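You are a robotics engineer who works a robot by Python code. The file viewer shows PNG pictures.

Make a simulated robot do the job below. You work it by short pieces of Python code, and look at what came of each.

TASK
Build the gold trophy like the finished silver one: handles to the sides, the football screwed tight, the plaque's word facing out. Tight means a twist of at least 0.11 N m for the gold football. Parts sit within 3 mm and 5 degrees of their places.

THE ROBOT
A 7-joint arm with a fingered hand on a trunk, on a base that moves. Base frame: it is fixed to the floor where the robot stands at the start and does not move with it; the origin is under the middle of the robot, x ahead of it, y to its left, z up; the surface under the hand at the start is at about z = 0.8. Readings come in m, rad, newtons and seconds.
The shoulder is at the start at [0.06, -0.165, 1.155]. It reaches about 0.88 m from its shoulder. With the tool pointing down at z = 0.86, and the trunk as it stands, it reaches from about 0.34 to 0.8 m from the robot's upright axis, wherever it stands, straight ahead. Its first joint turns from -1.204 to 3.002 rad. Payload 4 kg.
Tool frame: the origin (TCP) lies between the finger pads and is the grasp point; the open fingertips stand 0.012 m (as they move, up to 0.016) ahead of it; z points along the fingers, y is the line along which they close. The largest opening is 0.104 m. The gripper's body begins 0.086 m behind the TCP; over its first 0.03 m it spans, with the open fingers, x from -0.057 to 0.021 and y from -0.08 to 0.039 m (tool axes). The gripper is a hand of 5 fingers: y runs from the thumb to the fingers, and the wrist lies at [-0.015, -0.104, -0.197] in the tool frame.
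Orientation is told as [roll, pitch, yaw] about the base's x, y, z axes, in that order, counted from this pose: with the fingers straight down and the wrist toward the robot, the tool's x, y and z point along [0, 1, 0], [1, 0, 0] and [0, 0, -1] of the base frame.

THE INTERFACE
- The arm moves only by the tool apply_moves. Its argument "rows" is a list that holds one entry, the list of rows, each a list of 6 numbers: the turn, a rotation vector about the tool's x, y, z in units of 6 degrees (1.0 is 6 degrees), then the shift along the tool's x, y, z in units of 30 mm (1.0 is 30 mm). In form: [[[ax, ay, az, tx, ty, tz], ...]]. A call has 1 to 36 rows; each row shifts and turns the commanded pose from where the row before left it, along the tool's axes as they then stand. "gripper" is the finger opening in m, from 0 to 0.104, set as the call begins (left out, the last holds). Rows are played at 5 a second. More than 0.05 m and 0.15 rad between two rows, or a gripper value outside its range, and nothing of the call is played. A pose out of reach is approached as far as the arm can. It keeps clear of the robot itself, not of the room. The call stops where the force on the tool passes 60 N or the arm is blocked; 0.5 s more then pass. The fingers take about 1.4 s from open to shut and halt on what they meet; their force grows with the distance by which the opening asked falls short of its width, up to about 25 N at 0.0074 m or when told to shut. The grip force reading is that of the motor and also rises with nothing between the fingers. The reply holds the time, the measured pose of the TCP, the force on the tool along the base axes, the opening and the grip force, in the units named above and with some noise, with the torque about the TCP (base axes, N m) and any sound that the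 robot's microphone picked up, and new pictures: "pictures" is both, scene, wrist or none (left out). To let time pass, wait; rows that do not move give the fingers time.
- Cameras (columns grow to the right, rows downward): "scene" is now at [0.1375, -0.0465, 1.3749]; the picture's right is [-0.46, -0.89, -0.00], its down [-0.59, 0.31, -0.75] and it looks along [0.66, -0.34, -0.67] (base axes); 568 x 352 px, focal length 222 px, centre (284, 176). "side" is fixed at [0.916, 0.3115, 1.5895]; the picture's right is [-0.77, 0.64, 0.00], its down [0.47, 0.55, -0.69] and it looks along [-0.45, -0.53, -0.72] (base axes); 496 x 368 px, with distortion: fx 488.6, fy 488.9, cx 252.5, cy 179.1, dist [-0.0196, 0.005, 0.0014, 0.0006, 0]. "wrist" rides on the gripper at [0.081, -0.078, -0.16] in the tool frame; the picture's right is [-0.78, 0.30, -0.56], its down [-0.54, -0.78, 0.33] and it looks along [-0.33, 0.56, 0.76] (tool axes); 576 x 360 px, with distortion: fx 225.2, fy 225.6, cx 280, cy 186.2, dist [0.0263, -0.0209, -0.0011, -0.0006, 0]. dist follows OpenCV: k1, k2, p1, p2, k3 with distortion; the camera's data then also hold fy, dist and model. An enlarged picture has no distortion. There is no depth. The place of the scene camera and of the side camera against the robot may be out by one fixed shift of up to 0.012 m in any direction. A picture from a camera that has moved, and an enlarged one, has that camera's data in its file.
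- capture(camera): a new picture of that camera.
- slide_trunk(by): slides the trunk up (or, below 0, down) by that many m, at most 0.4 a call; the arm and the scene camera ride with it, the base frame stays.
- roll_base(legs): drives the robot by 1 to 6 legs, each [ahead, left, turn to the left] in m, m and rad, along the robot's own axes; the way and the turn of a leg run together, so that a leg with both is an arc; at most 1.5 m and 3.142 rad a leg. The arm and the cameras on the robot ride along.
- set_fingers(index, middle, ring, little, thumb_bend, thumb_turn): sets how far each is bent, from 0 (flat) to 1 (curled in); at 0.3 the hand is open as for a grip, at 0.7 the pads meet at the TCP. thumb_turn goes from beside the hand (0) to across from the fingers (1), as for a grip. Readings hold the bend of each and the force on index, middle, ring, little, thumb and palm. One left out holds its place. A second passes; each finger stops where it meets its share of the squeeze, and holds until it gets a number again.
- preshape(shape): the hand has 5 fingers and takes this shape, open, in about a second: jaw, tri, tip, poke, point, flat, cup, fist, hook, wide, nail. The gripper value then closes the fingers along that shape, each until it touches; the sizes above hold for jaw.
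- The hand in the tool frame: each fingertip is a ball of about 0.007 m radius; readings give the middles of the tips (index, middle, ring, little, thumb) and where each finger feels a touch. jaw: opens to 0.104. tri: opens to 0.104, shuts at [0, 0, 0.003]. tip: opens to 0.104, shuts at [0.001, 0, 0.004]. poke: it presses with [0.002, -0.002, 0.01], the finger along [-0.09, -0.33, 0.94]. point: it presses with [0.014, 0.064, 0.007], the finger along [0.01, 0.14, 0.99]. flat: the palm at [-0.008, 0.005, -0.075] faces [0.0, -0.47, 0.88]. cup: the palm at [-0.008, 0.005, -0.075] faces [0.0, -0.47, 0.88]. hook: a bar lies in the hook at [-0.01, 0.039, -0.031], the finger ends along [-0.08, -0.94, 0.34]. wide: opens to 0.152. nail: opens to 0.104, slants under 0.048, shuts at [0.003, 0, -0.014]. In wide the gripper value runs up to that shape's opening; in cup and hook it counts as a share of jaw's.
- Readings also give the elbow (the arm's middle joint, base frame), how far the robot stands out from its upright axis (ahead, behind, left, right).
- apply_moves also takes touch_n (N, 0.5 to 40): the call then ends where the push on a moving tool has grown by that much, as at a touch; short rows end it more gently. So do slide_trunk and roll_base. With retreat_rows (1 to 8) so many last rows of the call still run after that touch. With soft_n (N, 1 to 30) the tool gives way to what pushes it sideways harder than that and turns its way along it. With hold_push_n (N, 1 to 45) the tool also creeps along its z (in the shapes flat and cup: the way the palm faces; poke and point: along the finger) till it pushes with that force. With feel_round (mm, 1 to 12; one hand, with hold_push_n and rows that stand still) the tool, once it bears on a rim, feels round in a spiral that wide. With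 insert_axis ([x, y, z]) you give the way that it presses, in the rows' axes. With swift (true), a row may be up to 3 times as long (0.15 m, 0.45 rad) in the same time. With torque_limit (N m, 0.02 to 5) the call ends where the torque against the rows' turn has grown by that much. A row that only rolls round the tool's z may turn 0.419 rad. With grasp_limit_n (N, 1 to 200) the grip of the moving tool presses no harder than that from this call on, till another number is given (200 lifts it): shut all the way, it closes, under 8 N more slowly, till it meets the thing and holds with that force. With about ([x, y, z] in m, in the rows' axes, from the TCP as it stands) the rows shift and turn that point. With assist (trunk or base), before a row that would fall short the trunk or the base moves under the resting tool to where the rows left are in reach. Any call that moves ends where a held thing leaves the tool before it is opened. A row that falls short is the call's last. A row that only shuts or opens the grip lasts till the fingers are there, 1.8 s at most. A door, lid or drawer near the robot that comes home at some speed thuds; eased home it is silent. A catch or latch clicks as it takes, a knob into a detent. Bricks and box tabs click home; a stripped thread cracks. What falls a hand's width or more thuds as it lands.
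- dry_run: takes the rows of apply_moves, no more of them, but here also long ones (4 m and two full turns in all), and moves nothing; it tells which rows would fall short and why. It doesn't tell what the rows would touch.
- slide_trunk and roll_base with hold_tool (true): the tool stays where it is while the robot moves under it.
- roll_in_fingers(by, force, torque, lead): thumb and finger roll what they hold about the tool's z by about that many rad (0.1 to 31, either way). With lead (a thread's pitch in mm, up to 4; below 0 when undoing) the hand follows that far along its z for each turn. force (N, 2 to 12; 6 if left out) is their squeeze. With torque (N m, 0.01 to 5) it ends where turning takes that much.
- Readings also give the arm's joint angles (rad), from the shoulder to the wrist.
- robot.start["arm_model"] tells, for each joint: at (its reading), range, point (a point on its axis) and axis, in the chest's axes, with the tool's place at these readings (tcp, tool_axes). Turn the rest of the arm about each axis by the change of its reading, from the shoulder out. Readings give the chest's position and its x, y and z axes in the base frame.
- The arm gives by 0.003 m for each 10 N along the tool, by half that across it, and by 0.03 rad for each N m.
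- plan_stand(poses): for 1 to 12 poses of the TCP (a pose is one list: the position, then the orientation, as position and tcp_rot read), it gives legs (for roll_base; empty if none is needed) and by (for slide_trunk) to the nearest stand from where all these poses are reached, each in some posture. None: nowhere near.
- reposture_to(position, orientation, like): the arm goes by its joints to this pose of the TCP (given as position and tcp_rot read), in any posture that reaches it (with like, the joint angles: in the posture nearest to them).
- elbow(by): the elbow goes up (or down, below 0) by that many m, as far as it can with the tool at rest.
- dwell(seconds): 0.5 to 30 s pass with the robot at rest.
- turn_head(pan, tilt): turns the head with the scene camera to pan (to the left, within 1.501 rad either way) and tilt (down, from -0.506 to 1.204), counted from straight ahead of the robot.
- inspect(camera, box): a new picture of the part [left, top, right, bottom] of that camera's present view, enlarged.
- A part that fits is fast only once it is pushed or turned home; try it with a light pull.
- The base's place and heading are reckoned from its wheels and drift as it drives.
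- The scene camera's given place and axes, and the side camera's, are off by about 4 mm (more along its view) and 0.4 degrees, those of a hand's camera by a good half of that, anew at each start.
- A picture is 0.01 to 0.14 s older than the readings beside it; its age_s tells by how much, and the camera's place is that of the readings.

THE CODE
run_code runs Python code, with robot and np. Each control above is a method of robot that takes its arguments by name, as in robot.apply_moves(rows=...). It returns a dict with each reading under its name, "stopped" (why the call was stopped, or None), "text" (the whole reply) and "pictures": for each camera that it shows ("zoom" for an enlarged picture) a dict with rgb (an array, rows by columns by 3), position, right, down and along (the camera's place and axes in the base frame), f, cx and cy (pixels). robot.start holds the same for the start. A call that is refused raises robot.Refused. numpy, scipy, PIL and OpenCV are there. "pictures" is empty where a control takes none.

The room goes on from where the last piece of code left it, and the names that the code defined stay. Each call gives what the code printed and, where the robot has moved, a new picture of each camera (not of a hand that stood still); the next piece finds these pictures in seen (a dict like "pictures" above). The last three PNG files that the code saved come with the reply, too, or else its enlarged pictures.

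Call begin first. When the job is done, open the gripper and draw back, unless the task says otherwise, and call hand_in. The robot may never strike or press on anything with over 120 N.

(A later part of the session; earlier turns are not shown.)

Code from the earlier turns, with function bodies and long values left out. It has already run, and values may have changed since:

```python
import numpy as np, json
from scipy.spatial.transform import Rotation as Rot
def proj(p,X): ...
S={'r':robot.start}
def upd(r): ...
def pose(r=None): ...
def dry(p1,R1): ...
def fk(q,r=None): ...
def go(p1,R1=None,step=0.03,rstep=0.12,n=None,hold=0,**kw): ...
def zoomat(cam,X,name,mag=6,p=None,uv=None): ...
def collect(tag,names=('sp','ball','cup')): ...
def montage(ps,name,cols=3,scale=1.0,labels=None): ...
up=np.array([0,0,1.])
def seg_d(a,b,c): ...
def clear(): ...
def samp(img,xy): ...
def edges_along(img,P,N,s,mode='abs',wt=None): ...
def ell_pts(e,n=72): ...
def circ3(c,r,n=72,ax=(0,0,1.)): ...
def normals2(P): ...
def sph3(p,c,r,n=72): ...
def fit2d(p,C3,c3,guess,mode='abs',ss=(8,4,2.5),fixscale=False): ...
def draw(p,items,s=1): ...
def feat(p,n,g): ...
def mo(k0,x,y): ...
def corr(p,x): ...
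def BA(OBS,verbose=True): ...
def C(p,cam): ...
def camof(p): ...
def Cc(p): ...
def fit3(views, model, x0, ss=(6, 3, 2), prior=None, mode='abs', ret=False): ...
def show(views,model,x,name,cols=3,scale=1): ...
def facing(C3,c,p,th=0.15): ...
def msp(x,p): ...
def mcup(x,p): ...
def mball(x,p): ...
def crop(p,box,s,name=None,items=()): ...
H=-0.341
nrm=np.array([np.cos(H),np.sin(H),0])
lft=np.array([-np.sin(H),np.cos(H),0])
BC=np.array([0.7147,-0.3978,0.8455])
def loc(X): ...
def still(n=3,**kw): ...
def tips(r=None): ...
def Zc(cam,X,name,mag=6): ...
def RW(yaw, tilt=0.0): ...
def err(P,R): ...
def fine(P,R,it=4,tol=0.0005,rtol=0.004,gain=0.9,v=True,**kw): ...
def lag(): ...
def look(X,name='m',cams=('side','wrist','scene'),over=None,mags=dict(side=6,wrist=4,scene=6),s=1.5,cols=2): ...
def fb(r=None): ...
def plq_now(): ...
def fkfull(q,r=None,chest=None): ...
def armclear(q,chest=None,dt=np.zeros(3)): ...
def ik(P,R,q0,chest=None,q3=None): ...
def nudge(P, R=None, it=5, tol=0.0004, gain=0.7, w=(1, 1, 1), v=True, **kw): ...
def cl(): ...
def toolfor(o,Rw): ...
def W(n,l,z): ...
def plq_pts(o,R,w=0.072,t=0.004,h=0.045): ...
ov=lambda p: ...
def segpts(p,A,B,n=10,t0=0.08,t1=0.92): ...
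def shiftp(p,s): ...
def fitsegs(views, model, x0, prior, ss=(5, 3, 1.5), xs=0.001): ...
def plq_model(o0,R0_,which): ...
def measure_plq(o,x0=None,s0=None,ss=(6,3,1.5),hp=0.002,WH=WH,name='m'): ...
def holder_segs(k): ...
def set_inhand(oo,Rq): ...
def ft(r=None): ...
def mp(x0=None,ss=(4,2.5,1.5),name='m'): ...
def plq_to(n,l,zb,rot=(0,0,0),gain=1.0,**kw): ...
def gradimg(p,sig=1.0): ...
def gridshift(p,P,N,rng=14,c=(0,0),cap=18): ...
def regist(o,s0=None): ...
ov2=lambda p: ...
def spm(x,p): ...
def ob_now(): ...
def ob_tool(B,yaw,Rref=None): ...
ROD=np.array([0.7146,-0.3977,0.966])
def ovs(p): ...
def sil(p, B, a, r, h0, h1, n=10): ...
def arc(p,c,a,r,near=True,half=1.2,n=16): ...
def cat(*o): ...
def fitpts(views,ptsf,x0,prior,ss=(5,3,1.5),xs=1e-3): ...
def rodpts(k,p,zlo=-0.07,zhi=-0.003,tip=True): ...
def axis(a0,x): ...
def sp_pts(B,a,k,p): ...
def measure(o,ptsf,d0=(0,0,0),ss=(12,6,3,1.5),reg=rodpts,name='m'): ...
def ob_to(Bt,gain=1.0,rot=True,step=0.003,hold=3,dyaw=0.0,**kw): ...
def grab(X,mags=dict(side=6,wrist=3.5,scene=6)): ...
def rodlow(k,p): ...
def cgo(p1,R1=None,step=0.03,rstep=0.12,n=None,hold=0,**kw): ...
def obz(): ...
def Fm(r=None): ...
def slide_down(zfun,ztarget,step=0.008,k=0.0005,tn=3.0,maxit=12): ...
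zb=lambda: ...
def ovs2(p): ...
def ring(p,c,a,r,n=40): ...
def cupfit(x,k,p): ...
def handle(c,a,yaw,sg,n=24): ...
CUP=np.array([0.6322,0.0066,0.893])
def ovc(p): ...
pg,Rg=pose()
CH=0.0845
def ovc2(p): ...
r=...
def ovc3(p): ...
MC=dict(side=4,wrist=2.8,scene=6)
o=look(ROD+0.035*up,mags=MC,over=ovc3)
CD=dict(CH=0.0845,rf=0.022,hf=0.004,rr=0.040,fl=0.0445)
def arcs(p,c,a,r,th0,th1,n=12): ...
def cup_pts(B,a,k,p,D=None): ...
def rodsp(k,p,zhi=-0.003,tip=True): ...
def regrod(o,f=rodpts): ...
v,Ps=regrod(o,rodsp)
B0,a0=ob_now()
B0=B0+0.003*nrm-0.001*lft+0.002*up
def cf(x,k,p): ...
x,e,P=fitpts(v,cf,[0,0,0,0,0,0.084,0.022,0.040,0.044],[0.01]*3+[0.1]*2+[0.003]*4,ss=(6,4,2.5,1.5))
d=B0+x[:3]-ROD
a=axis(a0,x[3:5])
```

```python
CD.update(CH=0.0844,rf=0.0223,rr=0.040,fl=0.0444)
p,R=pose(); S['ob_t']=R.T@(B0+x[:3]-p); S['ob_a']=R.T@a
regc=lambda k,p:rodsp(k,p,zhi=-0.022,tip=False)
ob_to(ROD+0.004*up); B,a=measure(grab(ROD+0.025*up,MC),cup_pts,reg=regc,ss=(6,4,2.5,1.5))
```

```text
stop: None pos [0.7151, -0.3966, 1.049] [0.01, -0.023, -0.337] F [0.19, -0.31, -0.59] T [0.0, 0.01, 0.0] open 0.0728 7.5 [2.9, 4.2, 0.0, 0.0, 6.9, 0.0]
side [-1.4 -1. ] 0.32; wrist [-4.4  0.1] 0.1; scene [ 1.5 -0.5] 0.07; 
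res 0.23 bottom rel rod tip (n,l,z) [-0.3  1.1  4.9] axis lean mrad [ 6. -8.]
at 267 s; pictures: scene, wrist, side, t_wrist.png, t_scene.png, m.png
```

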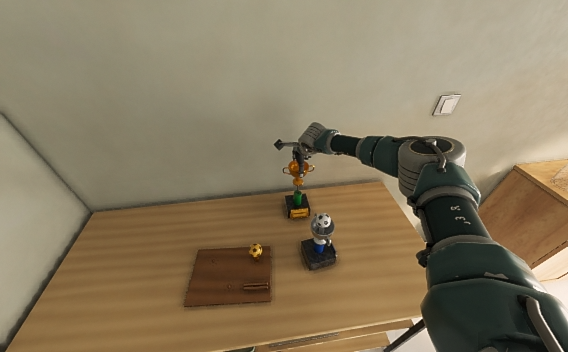

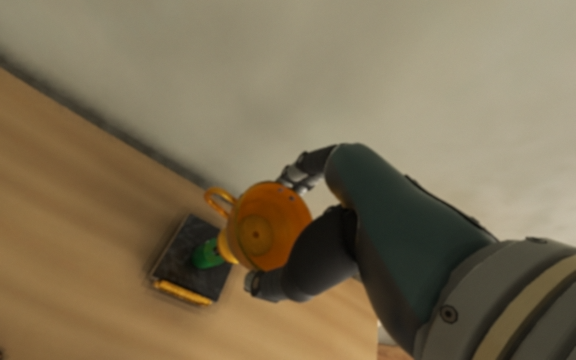

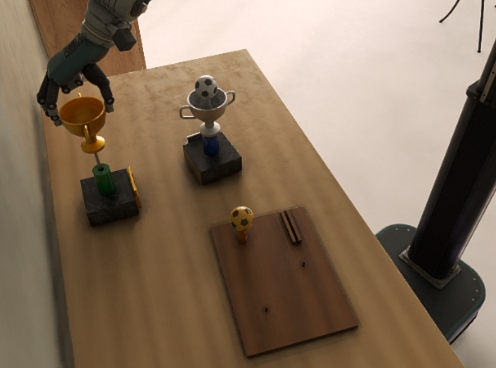

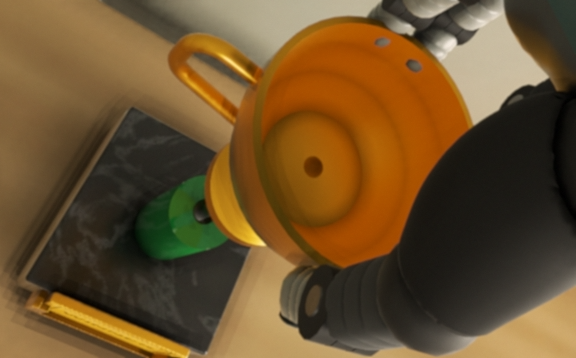

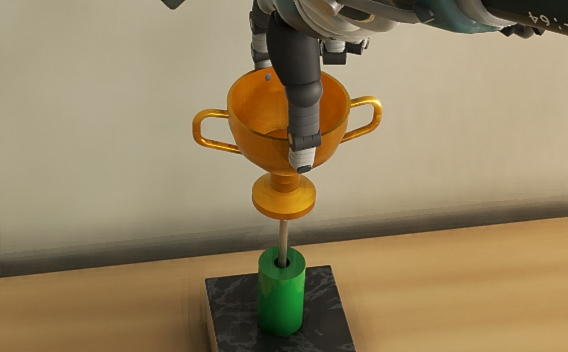

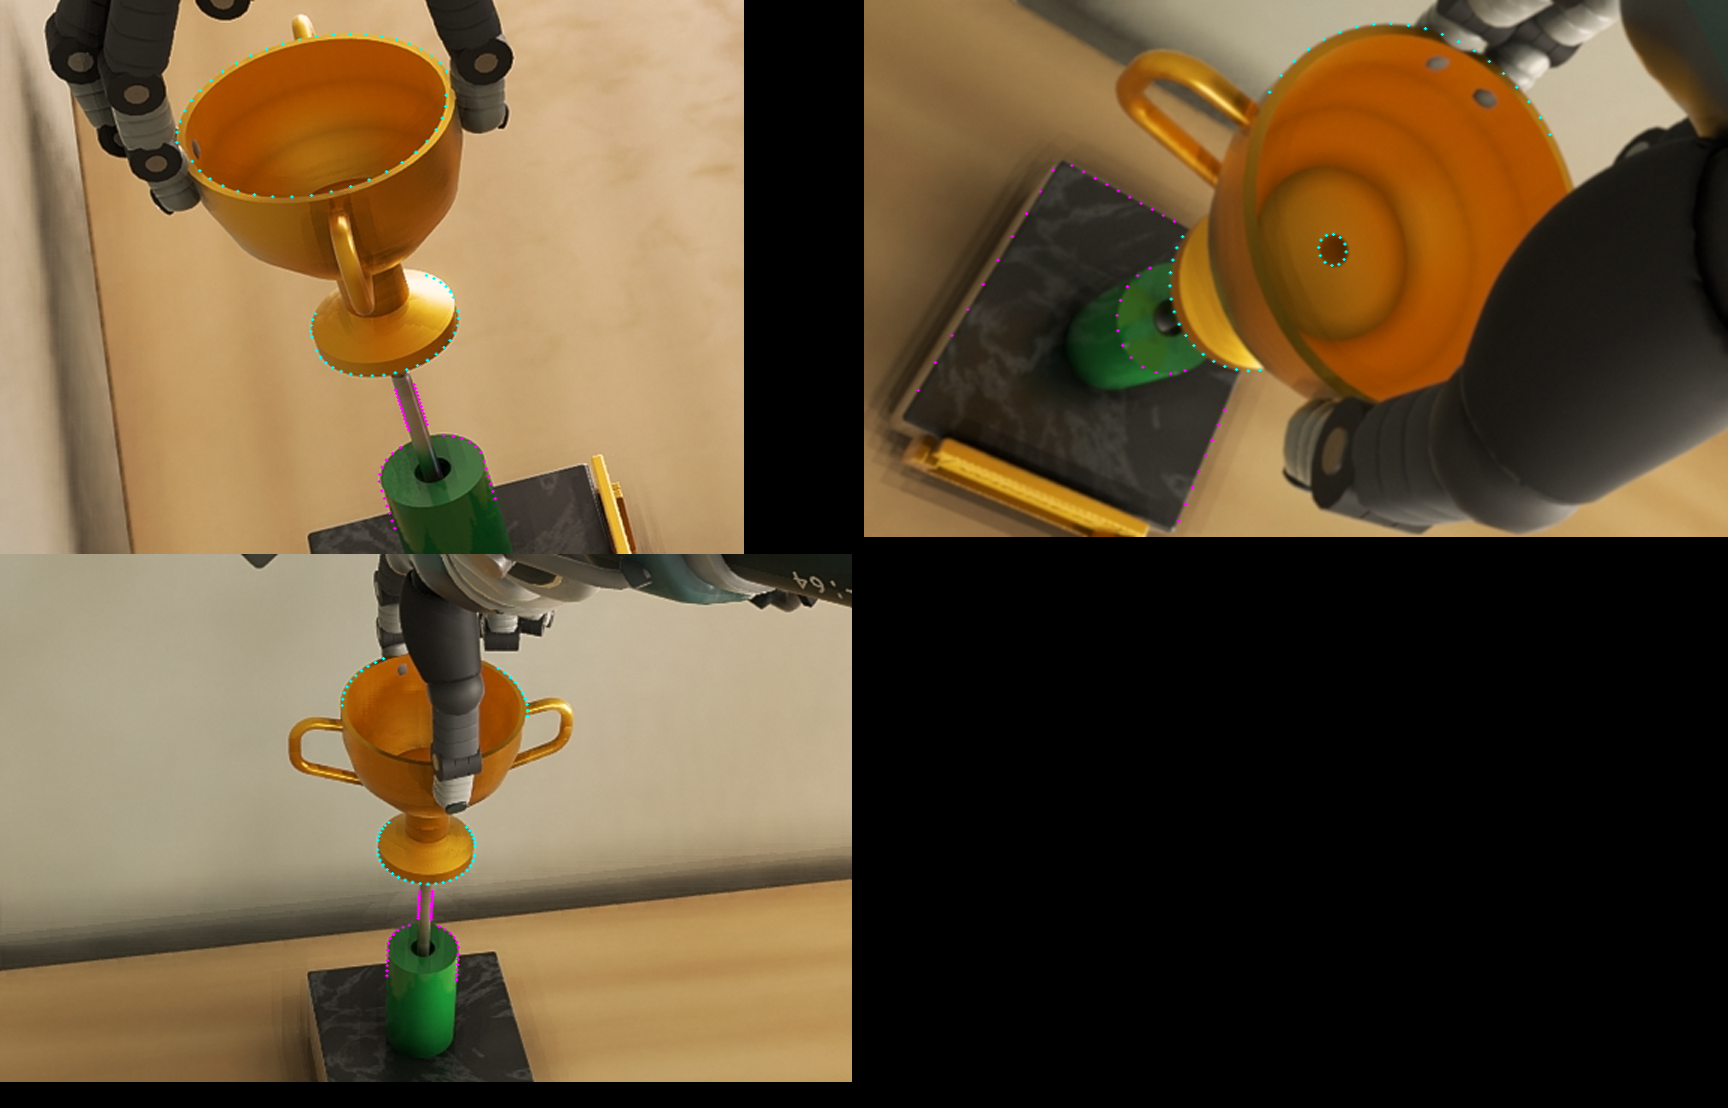

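```python
d=B-ROD
r=cgo(S['cp']-0.003*up-0.7*np.array([d[0],d[1],0]),step=0.001,touch_n=2.5)
if not r['stopped']: r=cgo(S['cp']-0.015*up,step=0.0012,hold=3,touch_n=2.5)
fb(); ft()
regd=lambda k,p:cat(sil(p,BC,up,0.017,0.02,0.052,10),arcs(p,BC+0.06*up,up,0.017,-1.4,1.4,12)) if k!='wrist' else cat(segpts(p,W(50,50,0),W(50,-50,0),10,0.05,0.4),segpts(p,W(50,50,0),W(-50,50,0),10,0.05,0.9),segpts(p,W(-50,-50,0),W(50,-50,0),8,0.05,0.35))
B,a=measure(grab(ROD+0.012*up,MC),cup_pts,reg=regd,ss=(6,4,2.5,1.5))
```

```text
stop: None pos [0.7139, -0.3969, 1.0285] [0.01, -0.023, -0.337] F [0.22, -0.12, -0.35] T [0.01, 0.0, -0.01] open 0.0717 8.0 [3.1, 3.8, 0.0, 0.0, 6.8, 0.0]
   tips [[9.2, 44.3, 3.9], [-8.5, 44.0, 4.3], [-0.2, -44.7, 2.8]] f [3.1, 3.8, 0.0, 0.0, 6.8, 0.0] bend [0.42, 0.42, 1.0, 1.0, 0.43, 0.99]
side [-0.7 -1.4] 0.1; wrist [-4.5  0.9] 0.19; scene [ 1.5 -0.7] 0.05; 
res 0.2 bottom rel rod tip (n,l,z) [ -0.5   0.6 -15.1] axis lean mrad [  7. -21.]
at 271 s; pictures: scene, wrist, side, t_wrist.png, t_scene.png, m.png
```

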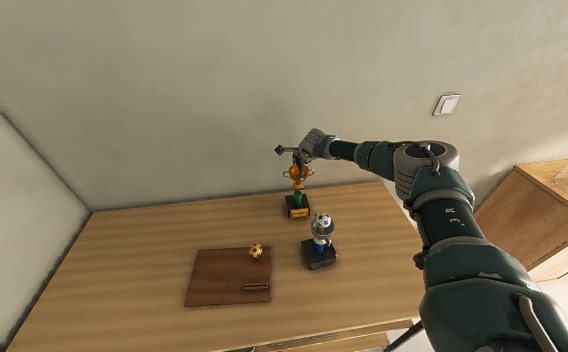

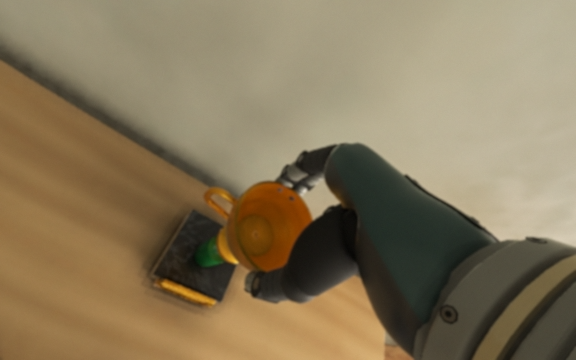

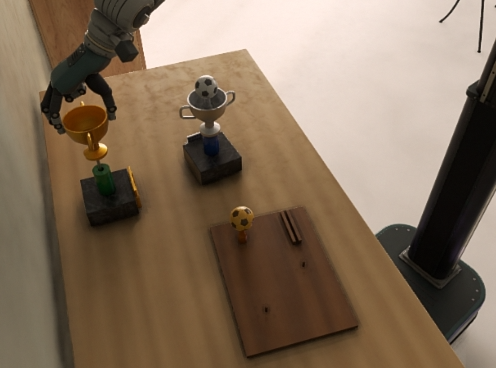

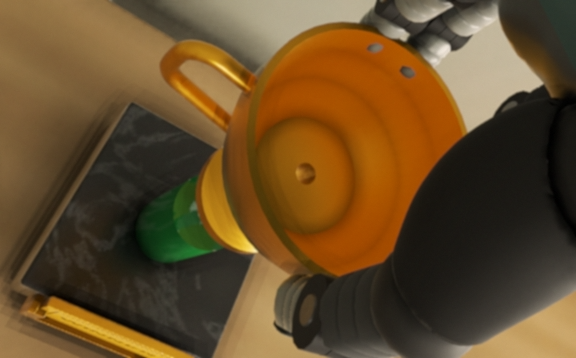

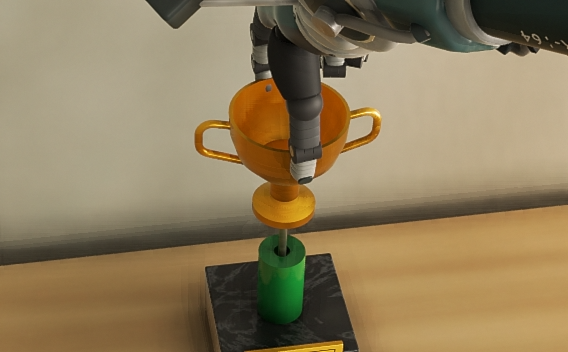

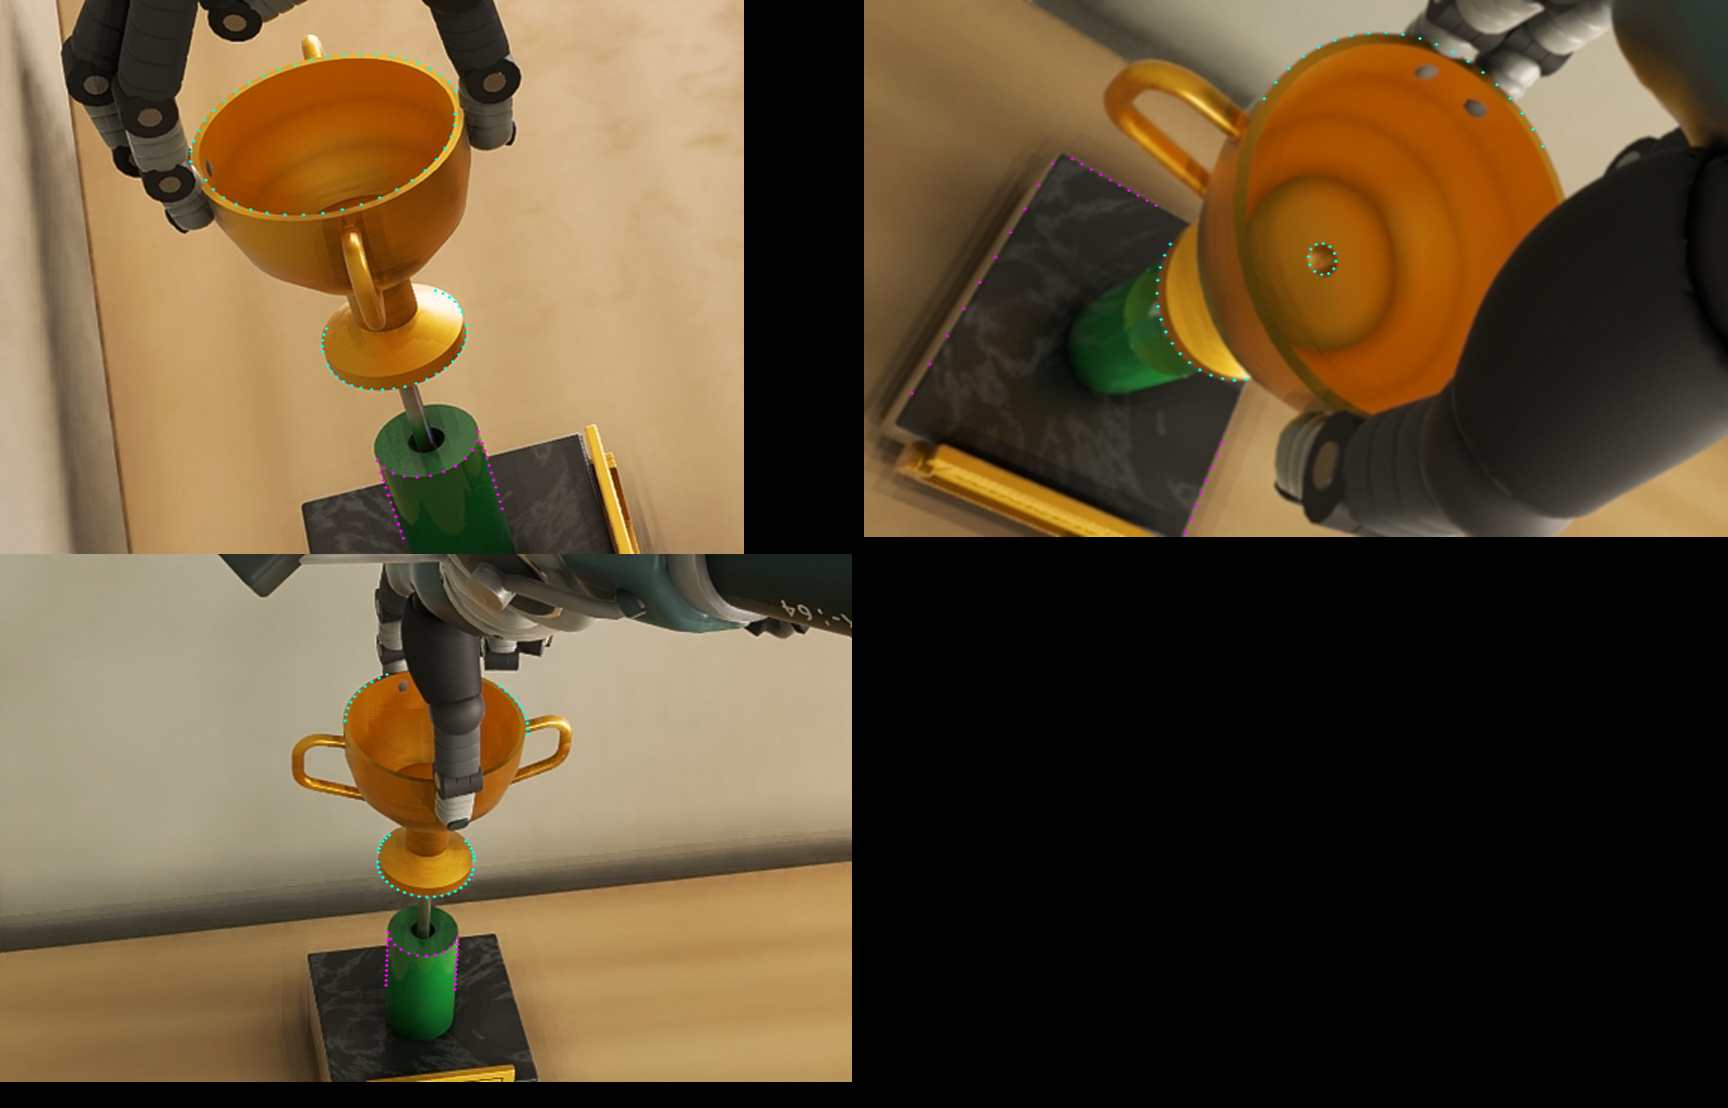

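```python
r=cgo(S['cp']+0.001*lft,step=0.001,hold=3)
slide_down(zb,0.068); fb()
def tube(p,A,Bq,r,n=6,sides=(1,-1)):
    a=Bq-A; L=np.linalg.norm(a); a=a/L; P,N=sil(p,A,a,r,0,L,n)
    return P,N
HD=[0.0775,0.060,0.054,0.003]
def handle_pts(B,a,az,k,p,HD=HD):
    u=np.array([np.cos(az),np.sin(az),0]); u=u-(u@a)*a; u/=np.linalg.norm(u); q=lambda rho,h:B+rho*u+h*a
    h1,ro,h2,rt=HD; o=[]
    for sg in(1,-1):
        if k=='wrist' and sg==-1: continue
        if k=='side' and sg==-1: o.append(tube(p,q(-0.049,h1),q(-0.056,h1),rt,4)); continue
        o+=[tube(p,q(sg*0.044,h1),q(sg*0.053,h1),rt,5),tube(p,q(sg*ro,h1-0.007),q(sg*ro,h2+0.007),rt,6)]
        if k!='side': o.append(tube(p,q(sg*0.041,h2),q(sg*0.052,h2),rt,5))
    return cat(*o)
o=grab(ROD-0.0*up,dict(side=5,wrist=2.8,scene=6))
regd2=lambda k,p:cat(sil(p,BC,up,0.017,0.02,0.045,10),segpts(p,W(-50,-50,0),W(50,-50,0),8,0.1,0.3 if k=='side' else 0.9)) if k!='wrist' else regd(k,p)
B,a=measure(o,cup_pts,reg=regd2,ss=(6,4,2.5,1.5),name='m0')
v,_=regrod(o,regd2)
x,e,P=fitpts(v,lambda x,k,p:handle_pts(B,a,x[0],k,p,x[1:]),[H+np.pi/2]+HD,[0.1,0.003,0.003,0.003,0.0005],ss=(5,3,2,1.5)); print(x,e,'handle err deg',np.degrees(x[0]-H-np.pi/2))
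montage([draw(v[k],[(P[k],(0,255,255))],1.5) for k in v],'m',cols=2)
```

```text
z 100.0 F [ 0.53 -0.52 -0.31] ff [3.2, 4.0, 0.1, 0.1, 6.6, 0.0] [0.7157, -0.3957, 1.0231]
z 88.9 F [ 0.18  0.02 -0.65] ff [3.1, 4.0, 0.0, 0.0, 6.8, 0.0] [0.7155, -0.3963, 1.012]
z 83.1 F [ 0.3  -0.2  -0.92] ff [3.1, 3.8, 0.0, 0.1, 6.9, 0.1] [0.7153, -0.3968, 1.0062]
z 76.1 F [ 0.1  -0.07 -0.52] ff [3.0, 3.7, 0.1, 0.1, 6.8, 0.0] [0.7142, -0.3962, 0.9992]
z 65.6 F [-0.02 -0.05 -0.83] ff [3.5, 4.1, 0.1, 0.0, 6.7, 0.0] [0.7153, -0.3967, 0.9887]
stop: None pos [0.7153, -0.3967, 0.9887] [0.01, -0.023, -0.337] F [-0.02, -0.05, -0.83] T [0.02, -0.01, 0.0] open 0.073 7.9 [3.5, 4.1, 0.1, 0.0, 6.7, 0.0]
side [-0.   0.4] 0.08; wrist [-2.4 -1.8] 0.21; scene [1.6 0.5] 0.02; 
res 0.19 bottom rel rod tip (n,l,z) [ -0.3  -0.3 -54.4] axis lean mrad [12.  1.]
side [-0.   0.4] 0.08; wrist [-2.4 -1.8] 0.21; scene [1.6 0.5] 0.02; 
[1.2213 0.0794 0.0601 0.052  0.0027] 0.25299412145906935 handle err deg -0.4893695189615465
at 281 s; pictures: scene, wrist, side, t_scene.png, m0.png, m.png
```

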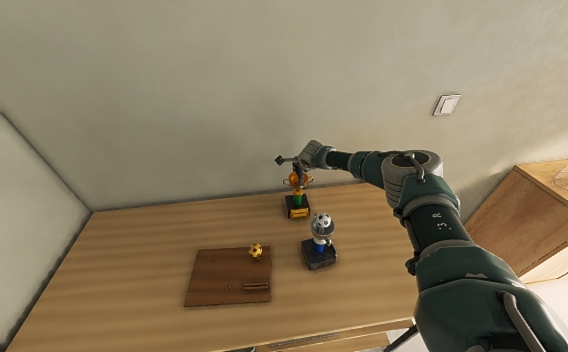

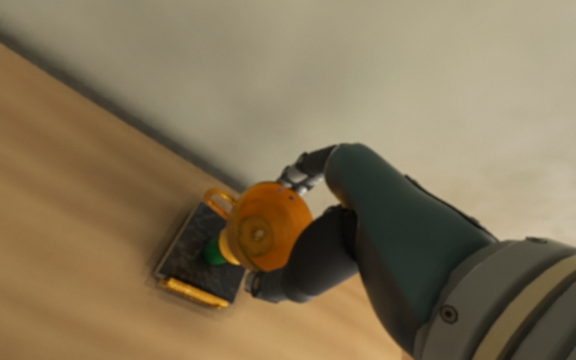

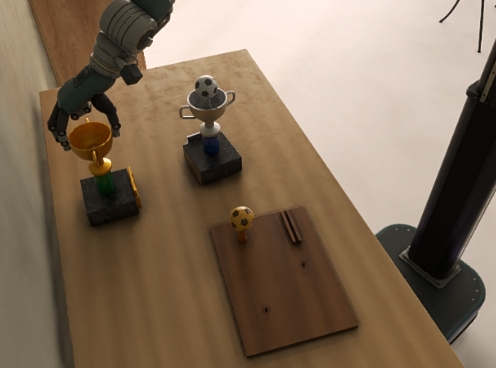

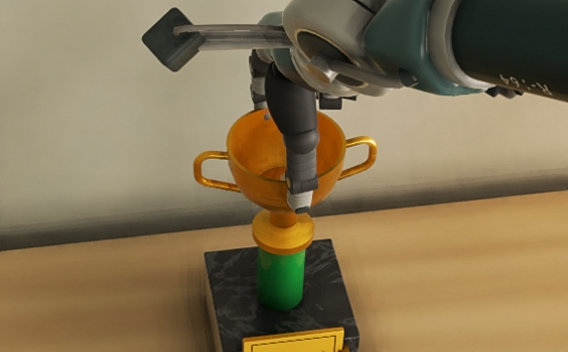

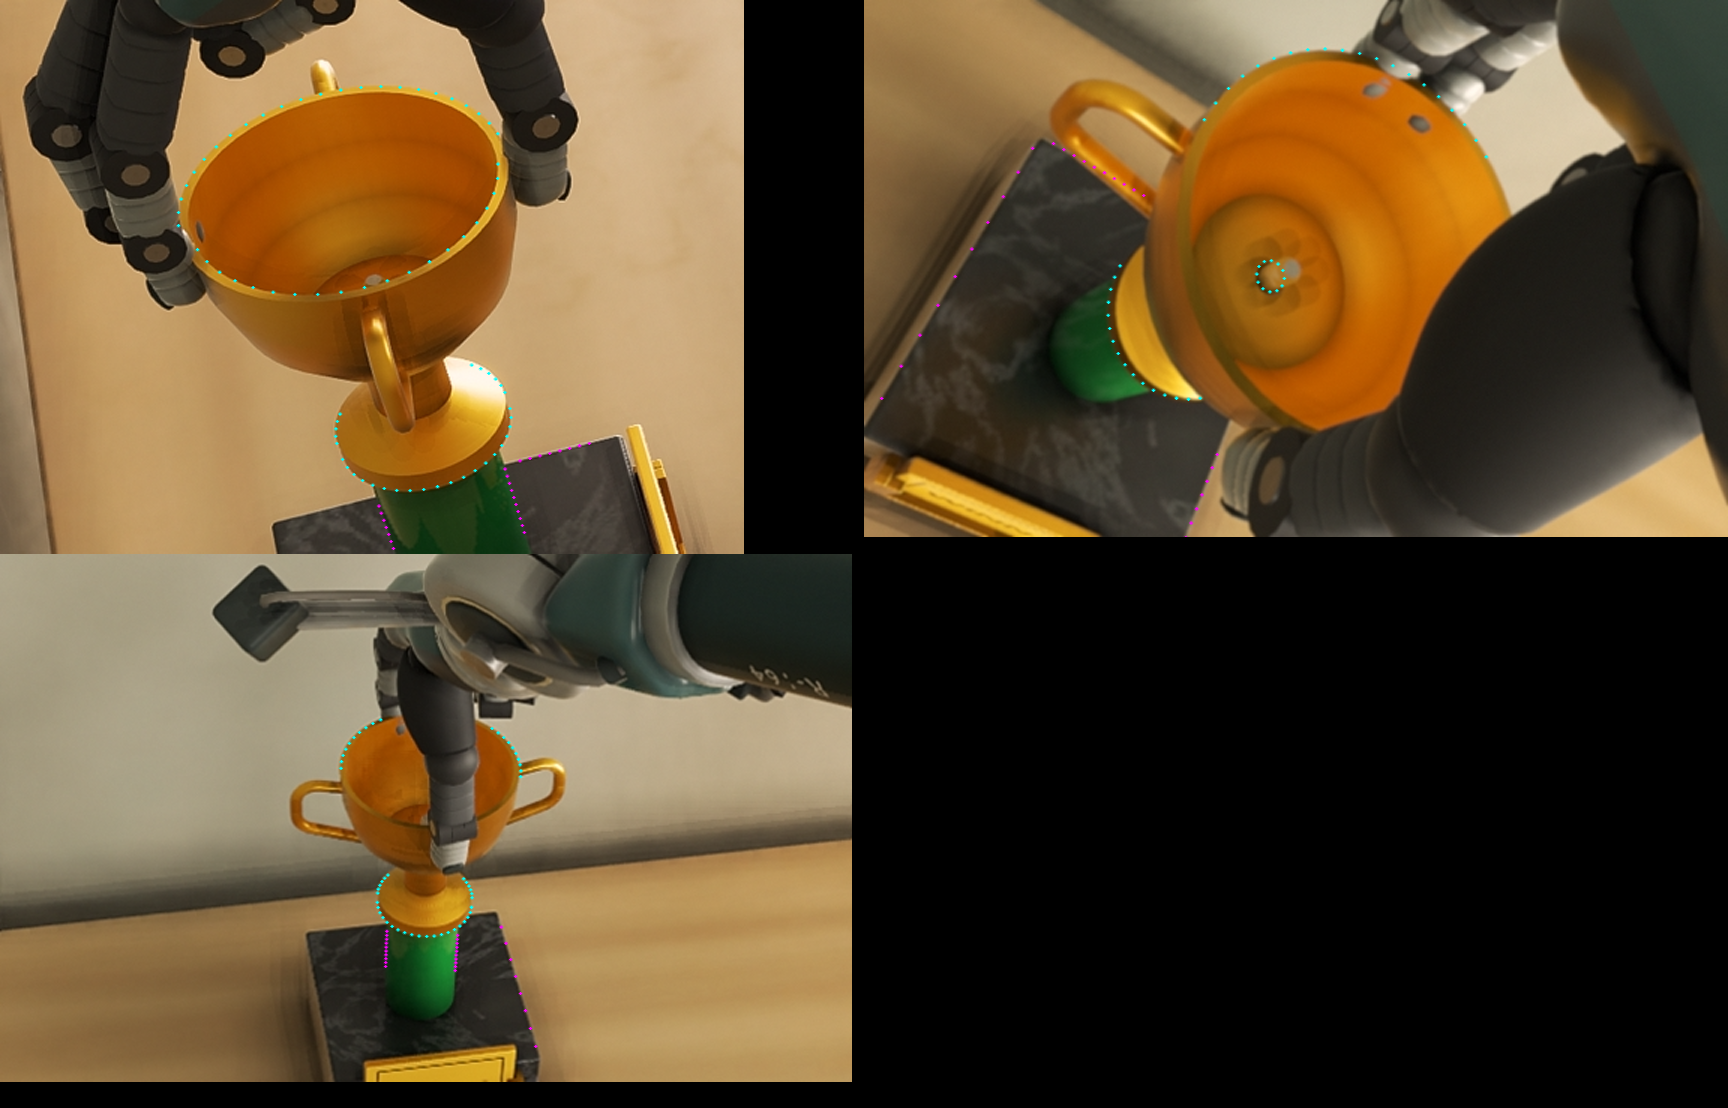

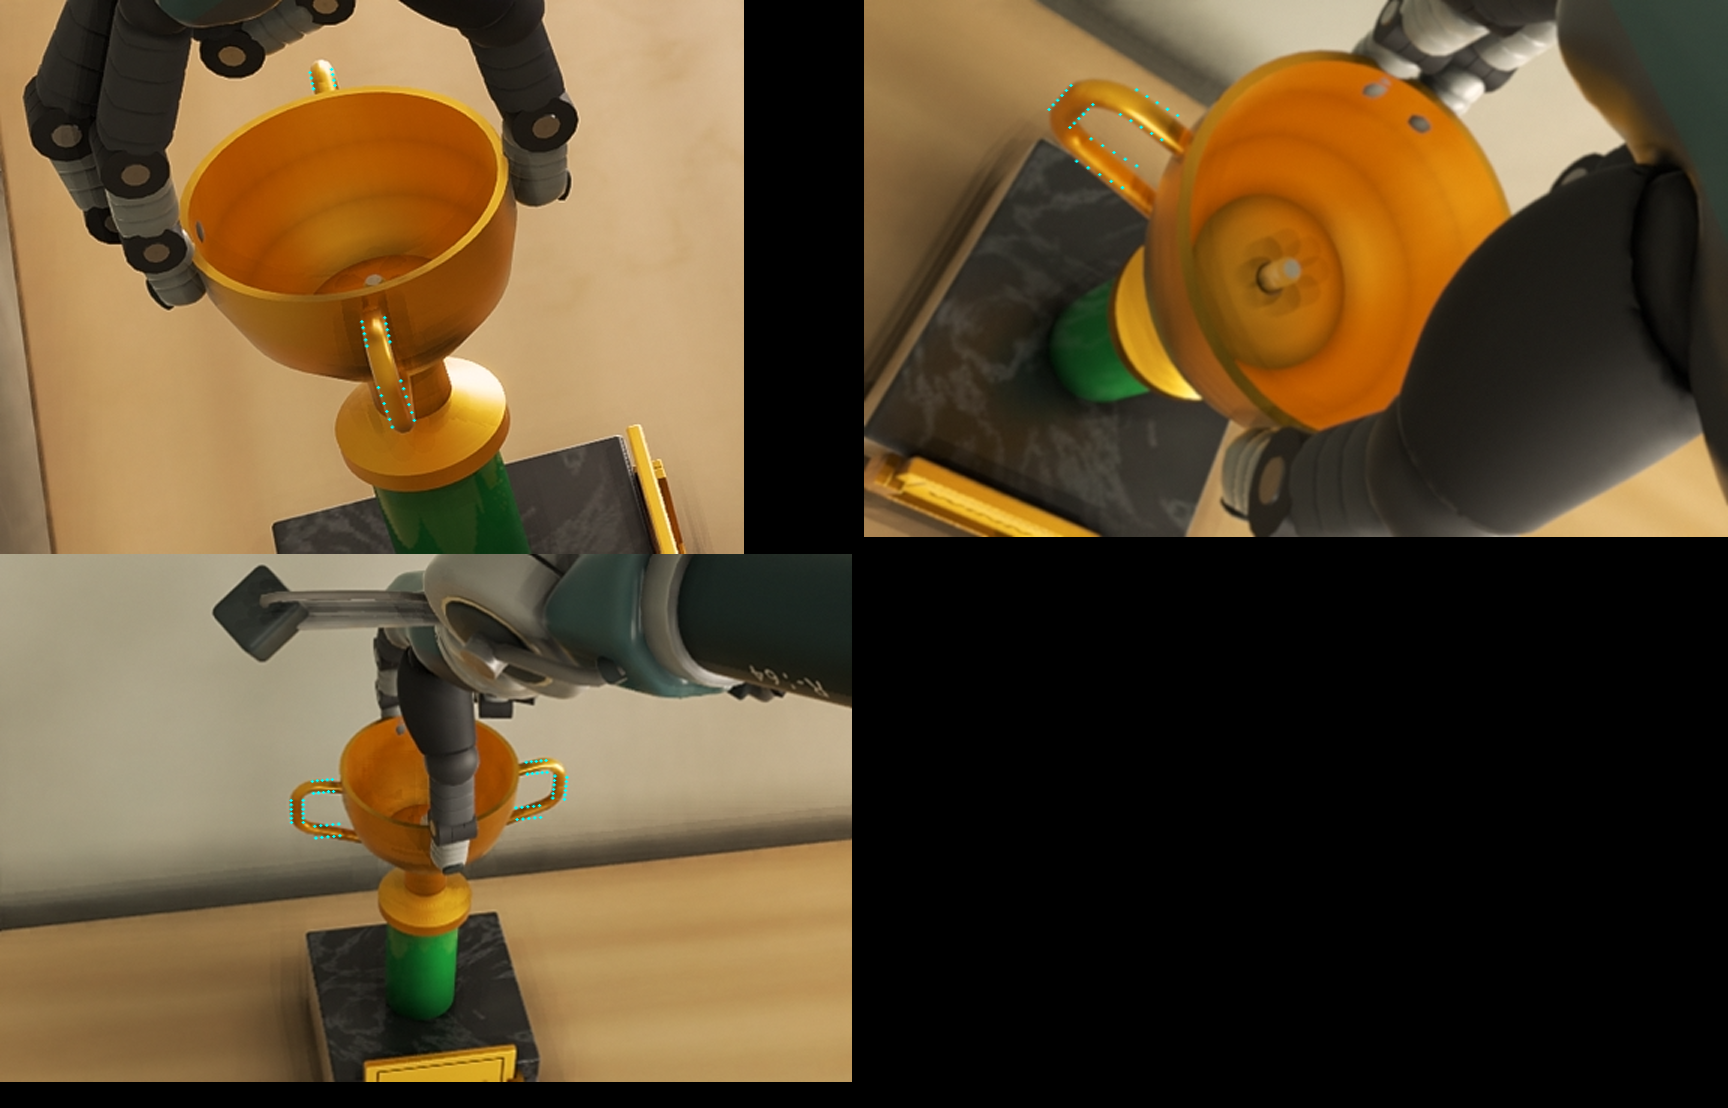

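```python
HD=list(x[1:])
r=cgo(S['cp'],Rot.from_euler('z',0.024).as_matrix()@S['cR'],rstep=0.008,hold=2)
r=cgo(S['cp']-0.009*up,step=0.001,hold=3,touch_n=2.0); r=upd(robot.dwell(seconds=0.8)); fb(); obz()
if zb()<0.0625:
    r=still(3,gripper=0.082); r=still(4,gripper=0.1); fb()
    r=cgo(S['cp']+0.025*up,step=0.004,touch_n=3); r=cgo(S['cp']+0.05*up,step=0.012,hold=3); fb()
def meas_cup(name='m',cams=dict(side=5,wrist=3.5,scene=6),show=True):
    o=grab(W(0,0,110),cams); v,_=regrod(o,regd2); B0=BC+0.06*up
    def f(x,k,p):
        a=axis(up,x[3:5]); Bq=B0+x[:3]; c=cup_pts(Bq,a,k,p); return cat(c,handle_pts(Bq,a,x[5],k,p,HD))
    x,e,P=fitpts(v,f,[0,0,0,0,0,S.get('az',H+np.pi/2)],[0.003]*3+[0.03]*2+[0.2],ss=(5,3,2,1.5)); S['az']=x[5]
    print('cup foot',np.round(loc(B0+x[:3]),1),'lean',np.round(x[3:5]*1000),'handles deg',round(np.degrees(x[5]-H-np.pi/2),2),'res',round(e,2))
    if show: montage([draw(v[k],[(P[k],(0,255,255))],1.5) for k in v],name,cols=2)
    return v
v=meas_cup()
```

```text
STOPPED: stopped in row 8: the force on the tool changed by as much as was asked; the commanded pose now lies on the row's line, as far along as the tool got
stop: None pos [0.7156, -0.3958, 0.9844] [0.017, -0.027, -0.313] F [-0.04, -0.18, 0.48] T [0.0, 0.05, -0.01] open 0.0733 8.2 [2.9, 4.2, 0.0, 0.0, 6.9, 0.0]
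   bottom [-0.1  1.2 61.8]
stop: None pos [0.7155, -0.396, 0.9844] [0.017, -0.027, -0.313] F [-0.06, -0.06, 0.0] T [-0.01, 0.03, 0.02] open 0.0939 0.1 [0.1, 0.0, 0.1, 0.1, 0.0, 0.0]
stop: None pos [0.7173, -0.3945, 1.0604] [0.015, -0.028, -0.314] F [0.08, -0.26, 0.62] T [0.03, 0.01, -0.02] open 0.0939 0.0 [0.0, 0.1, 0.0, 0.0, 0.1, 0.0]
side [-0.2  0.4] 0.06; wrist [-11.3   8.7] 0.05; scene [1.4 0.3] 0.01; 
cup foot [ 0.6 -0.4 61.5] lean [-1. 22.] handles deg 1.09 res 0.24
at 297 s; pictures: scene, wrist, side, t_wrist.png, t_scene.png, m.png
```

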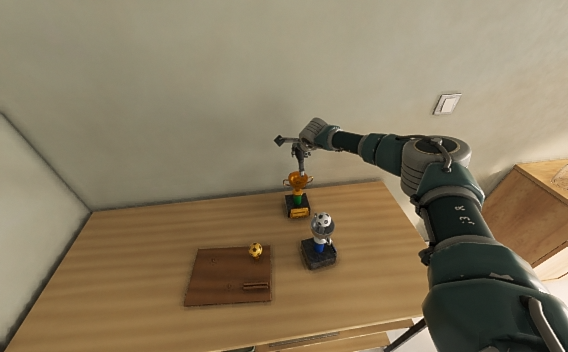

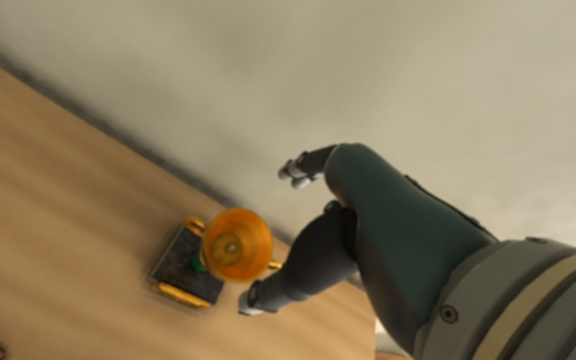

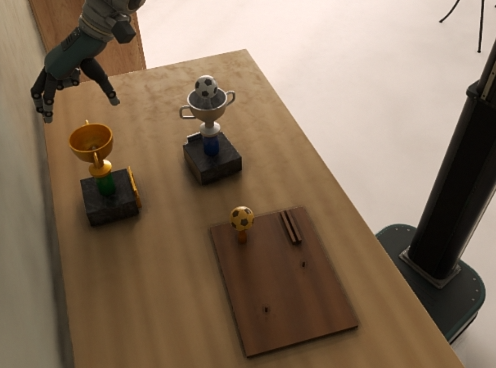

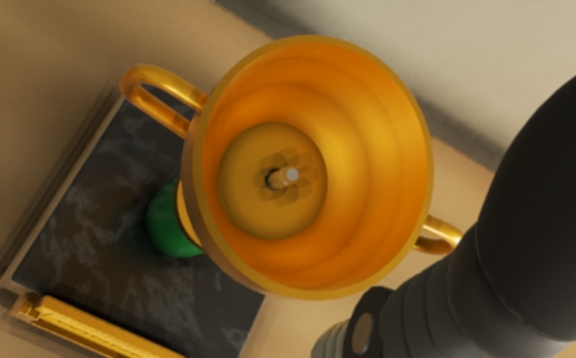

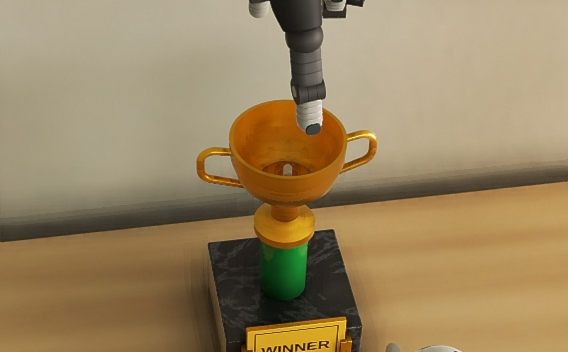

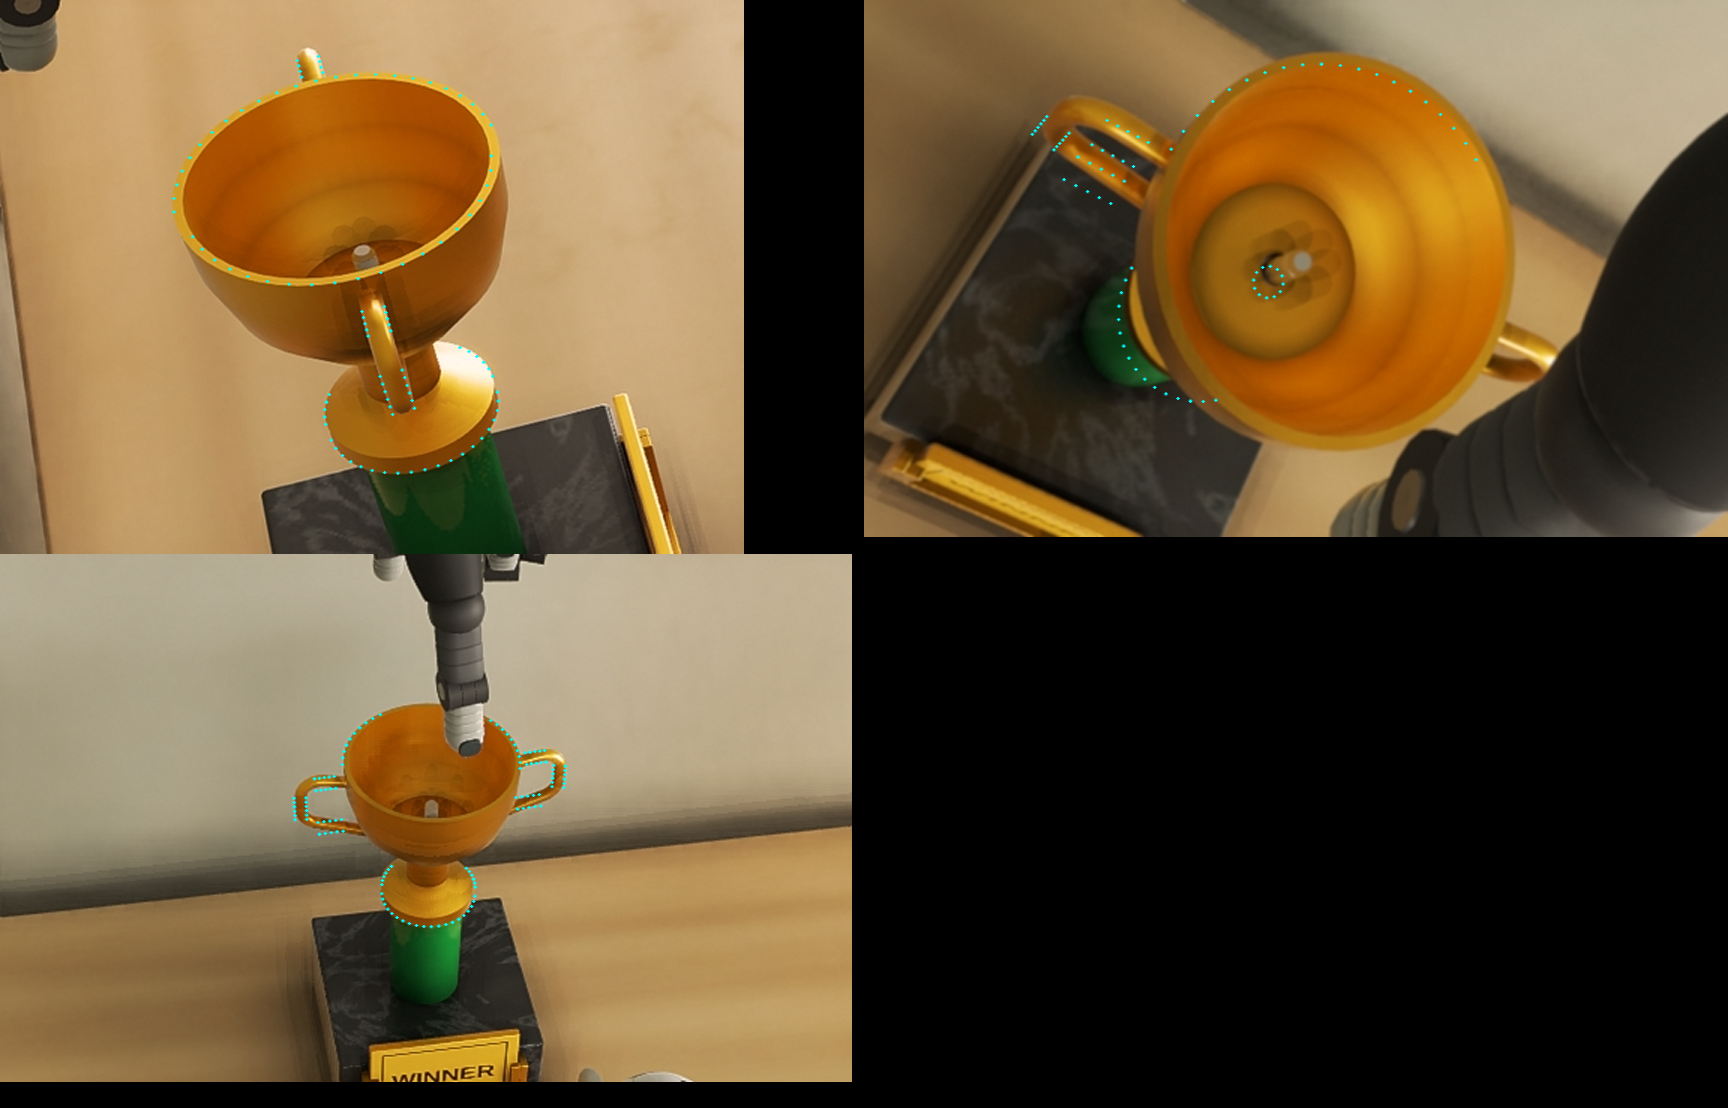

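```python
v=meas_cup(name='m0',cams=dict(side=5,scene=6)); S['cup_ref']=v
BALL=np.array([0.5660,-0.1401,0.8755]); Rb=RW(-0.2,0.02)
r=cgo([0.64,-0.27,1.07],Rb,step=0.025,rstep=0.07,gripper=0.072); cl()
r=cgo([BALL[0],BALL[1],1.02],Rb,step=0.025); cl()
r=cgo(BALL+[0,0,0.045],Rb,step=0.015,hold=3); fb(); ft(); cl(); print(np.round(lag(),1))
def ovb(p): return [(proj(p,sph3(p,BALL,0.023,48)),(255,0,255)),(proj(p,circ3(BALL-0.067*up,0.0092,24)),(255,0,255))]+[(proj(p,sph3(p,t,0.007,16)),(0,255,255)) for t in tips()[[0,1,4]]]
o=look(BALL-0.005*up,cams=('side','wrist'),mags=dict(side=5,wrist=3.5),over=ovb)
```

```text
side [-0.2  0.4] 0.08; scene [1.4 0.3] 0.01; 
cup foot [ 0.4  0.1 61.7] lean [ 1. 16.] handles deg 1.02 res 0.22
clear [195. 203. 210. 220. 307. 161.] q [ 1.475  0.963 -1.726  1.609 -2.248  0.962 -2.021] chest z 1.3659
clear [229. 209. 207. 191. 249. 190.] q [ 1.372  0.799 -1.747  1.878 -2.499  1.222 -1.604] chest z 1.3554
stop: None pos [0.5658, -0.139, 0.9228] [-0.003, -0.017, -0.203] F [0.22, 0.09, -0.11] T [0.01, -0.03, -0.01] open 0.0713 0.2 [0.0, 0.1, 0.2, 0.1, 0.1, 0.1]
   tips [[8.5, 42.9, 3.8], [-7.6, 43.8, 4.0], [-0.2, -44.4, 3.3]] f [0.0, 0.1, 0.2, 0.1, 0.1, 0.1] bend [0.42, 0.42, 0.95, 0.96, 0.43, 0.99]
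clear [172. 149. 147. 133. 208. 141.] q [ 1.197  0.735 -1.799  1.719 -2.684  1.087 -1.51 ] chest z 1.3554
[-0.2  1.1  2.3 -2.3  3.5 -3.1]
at 308 s; pictures: scene, wrist, side, t_side.png, t_wrist.png, m.png
```

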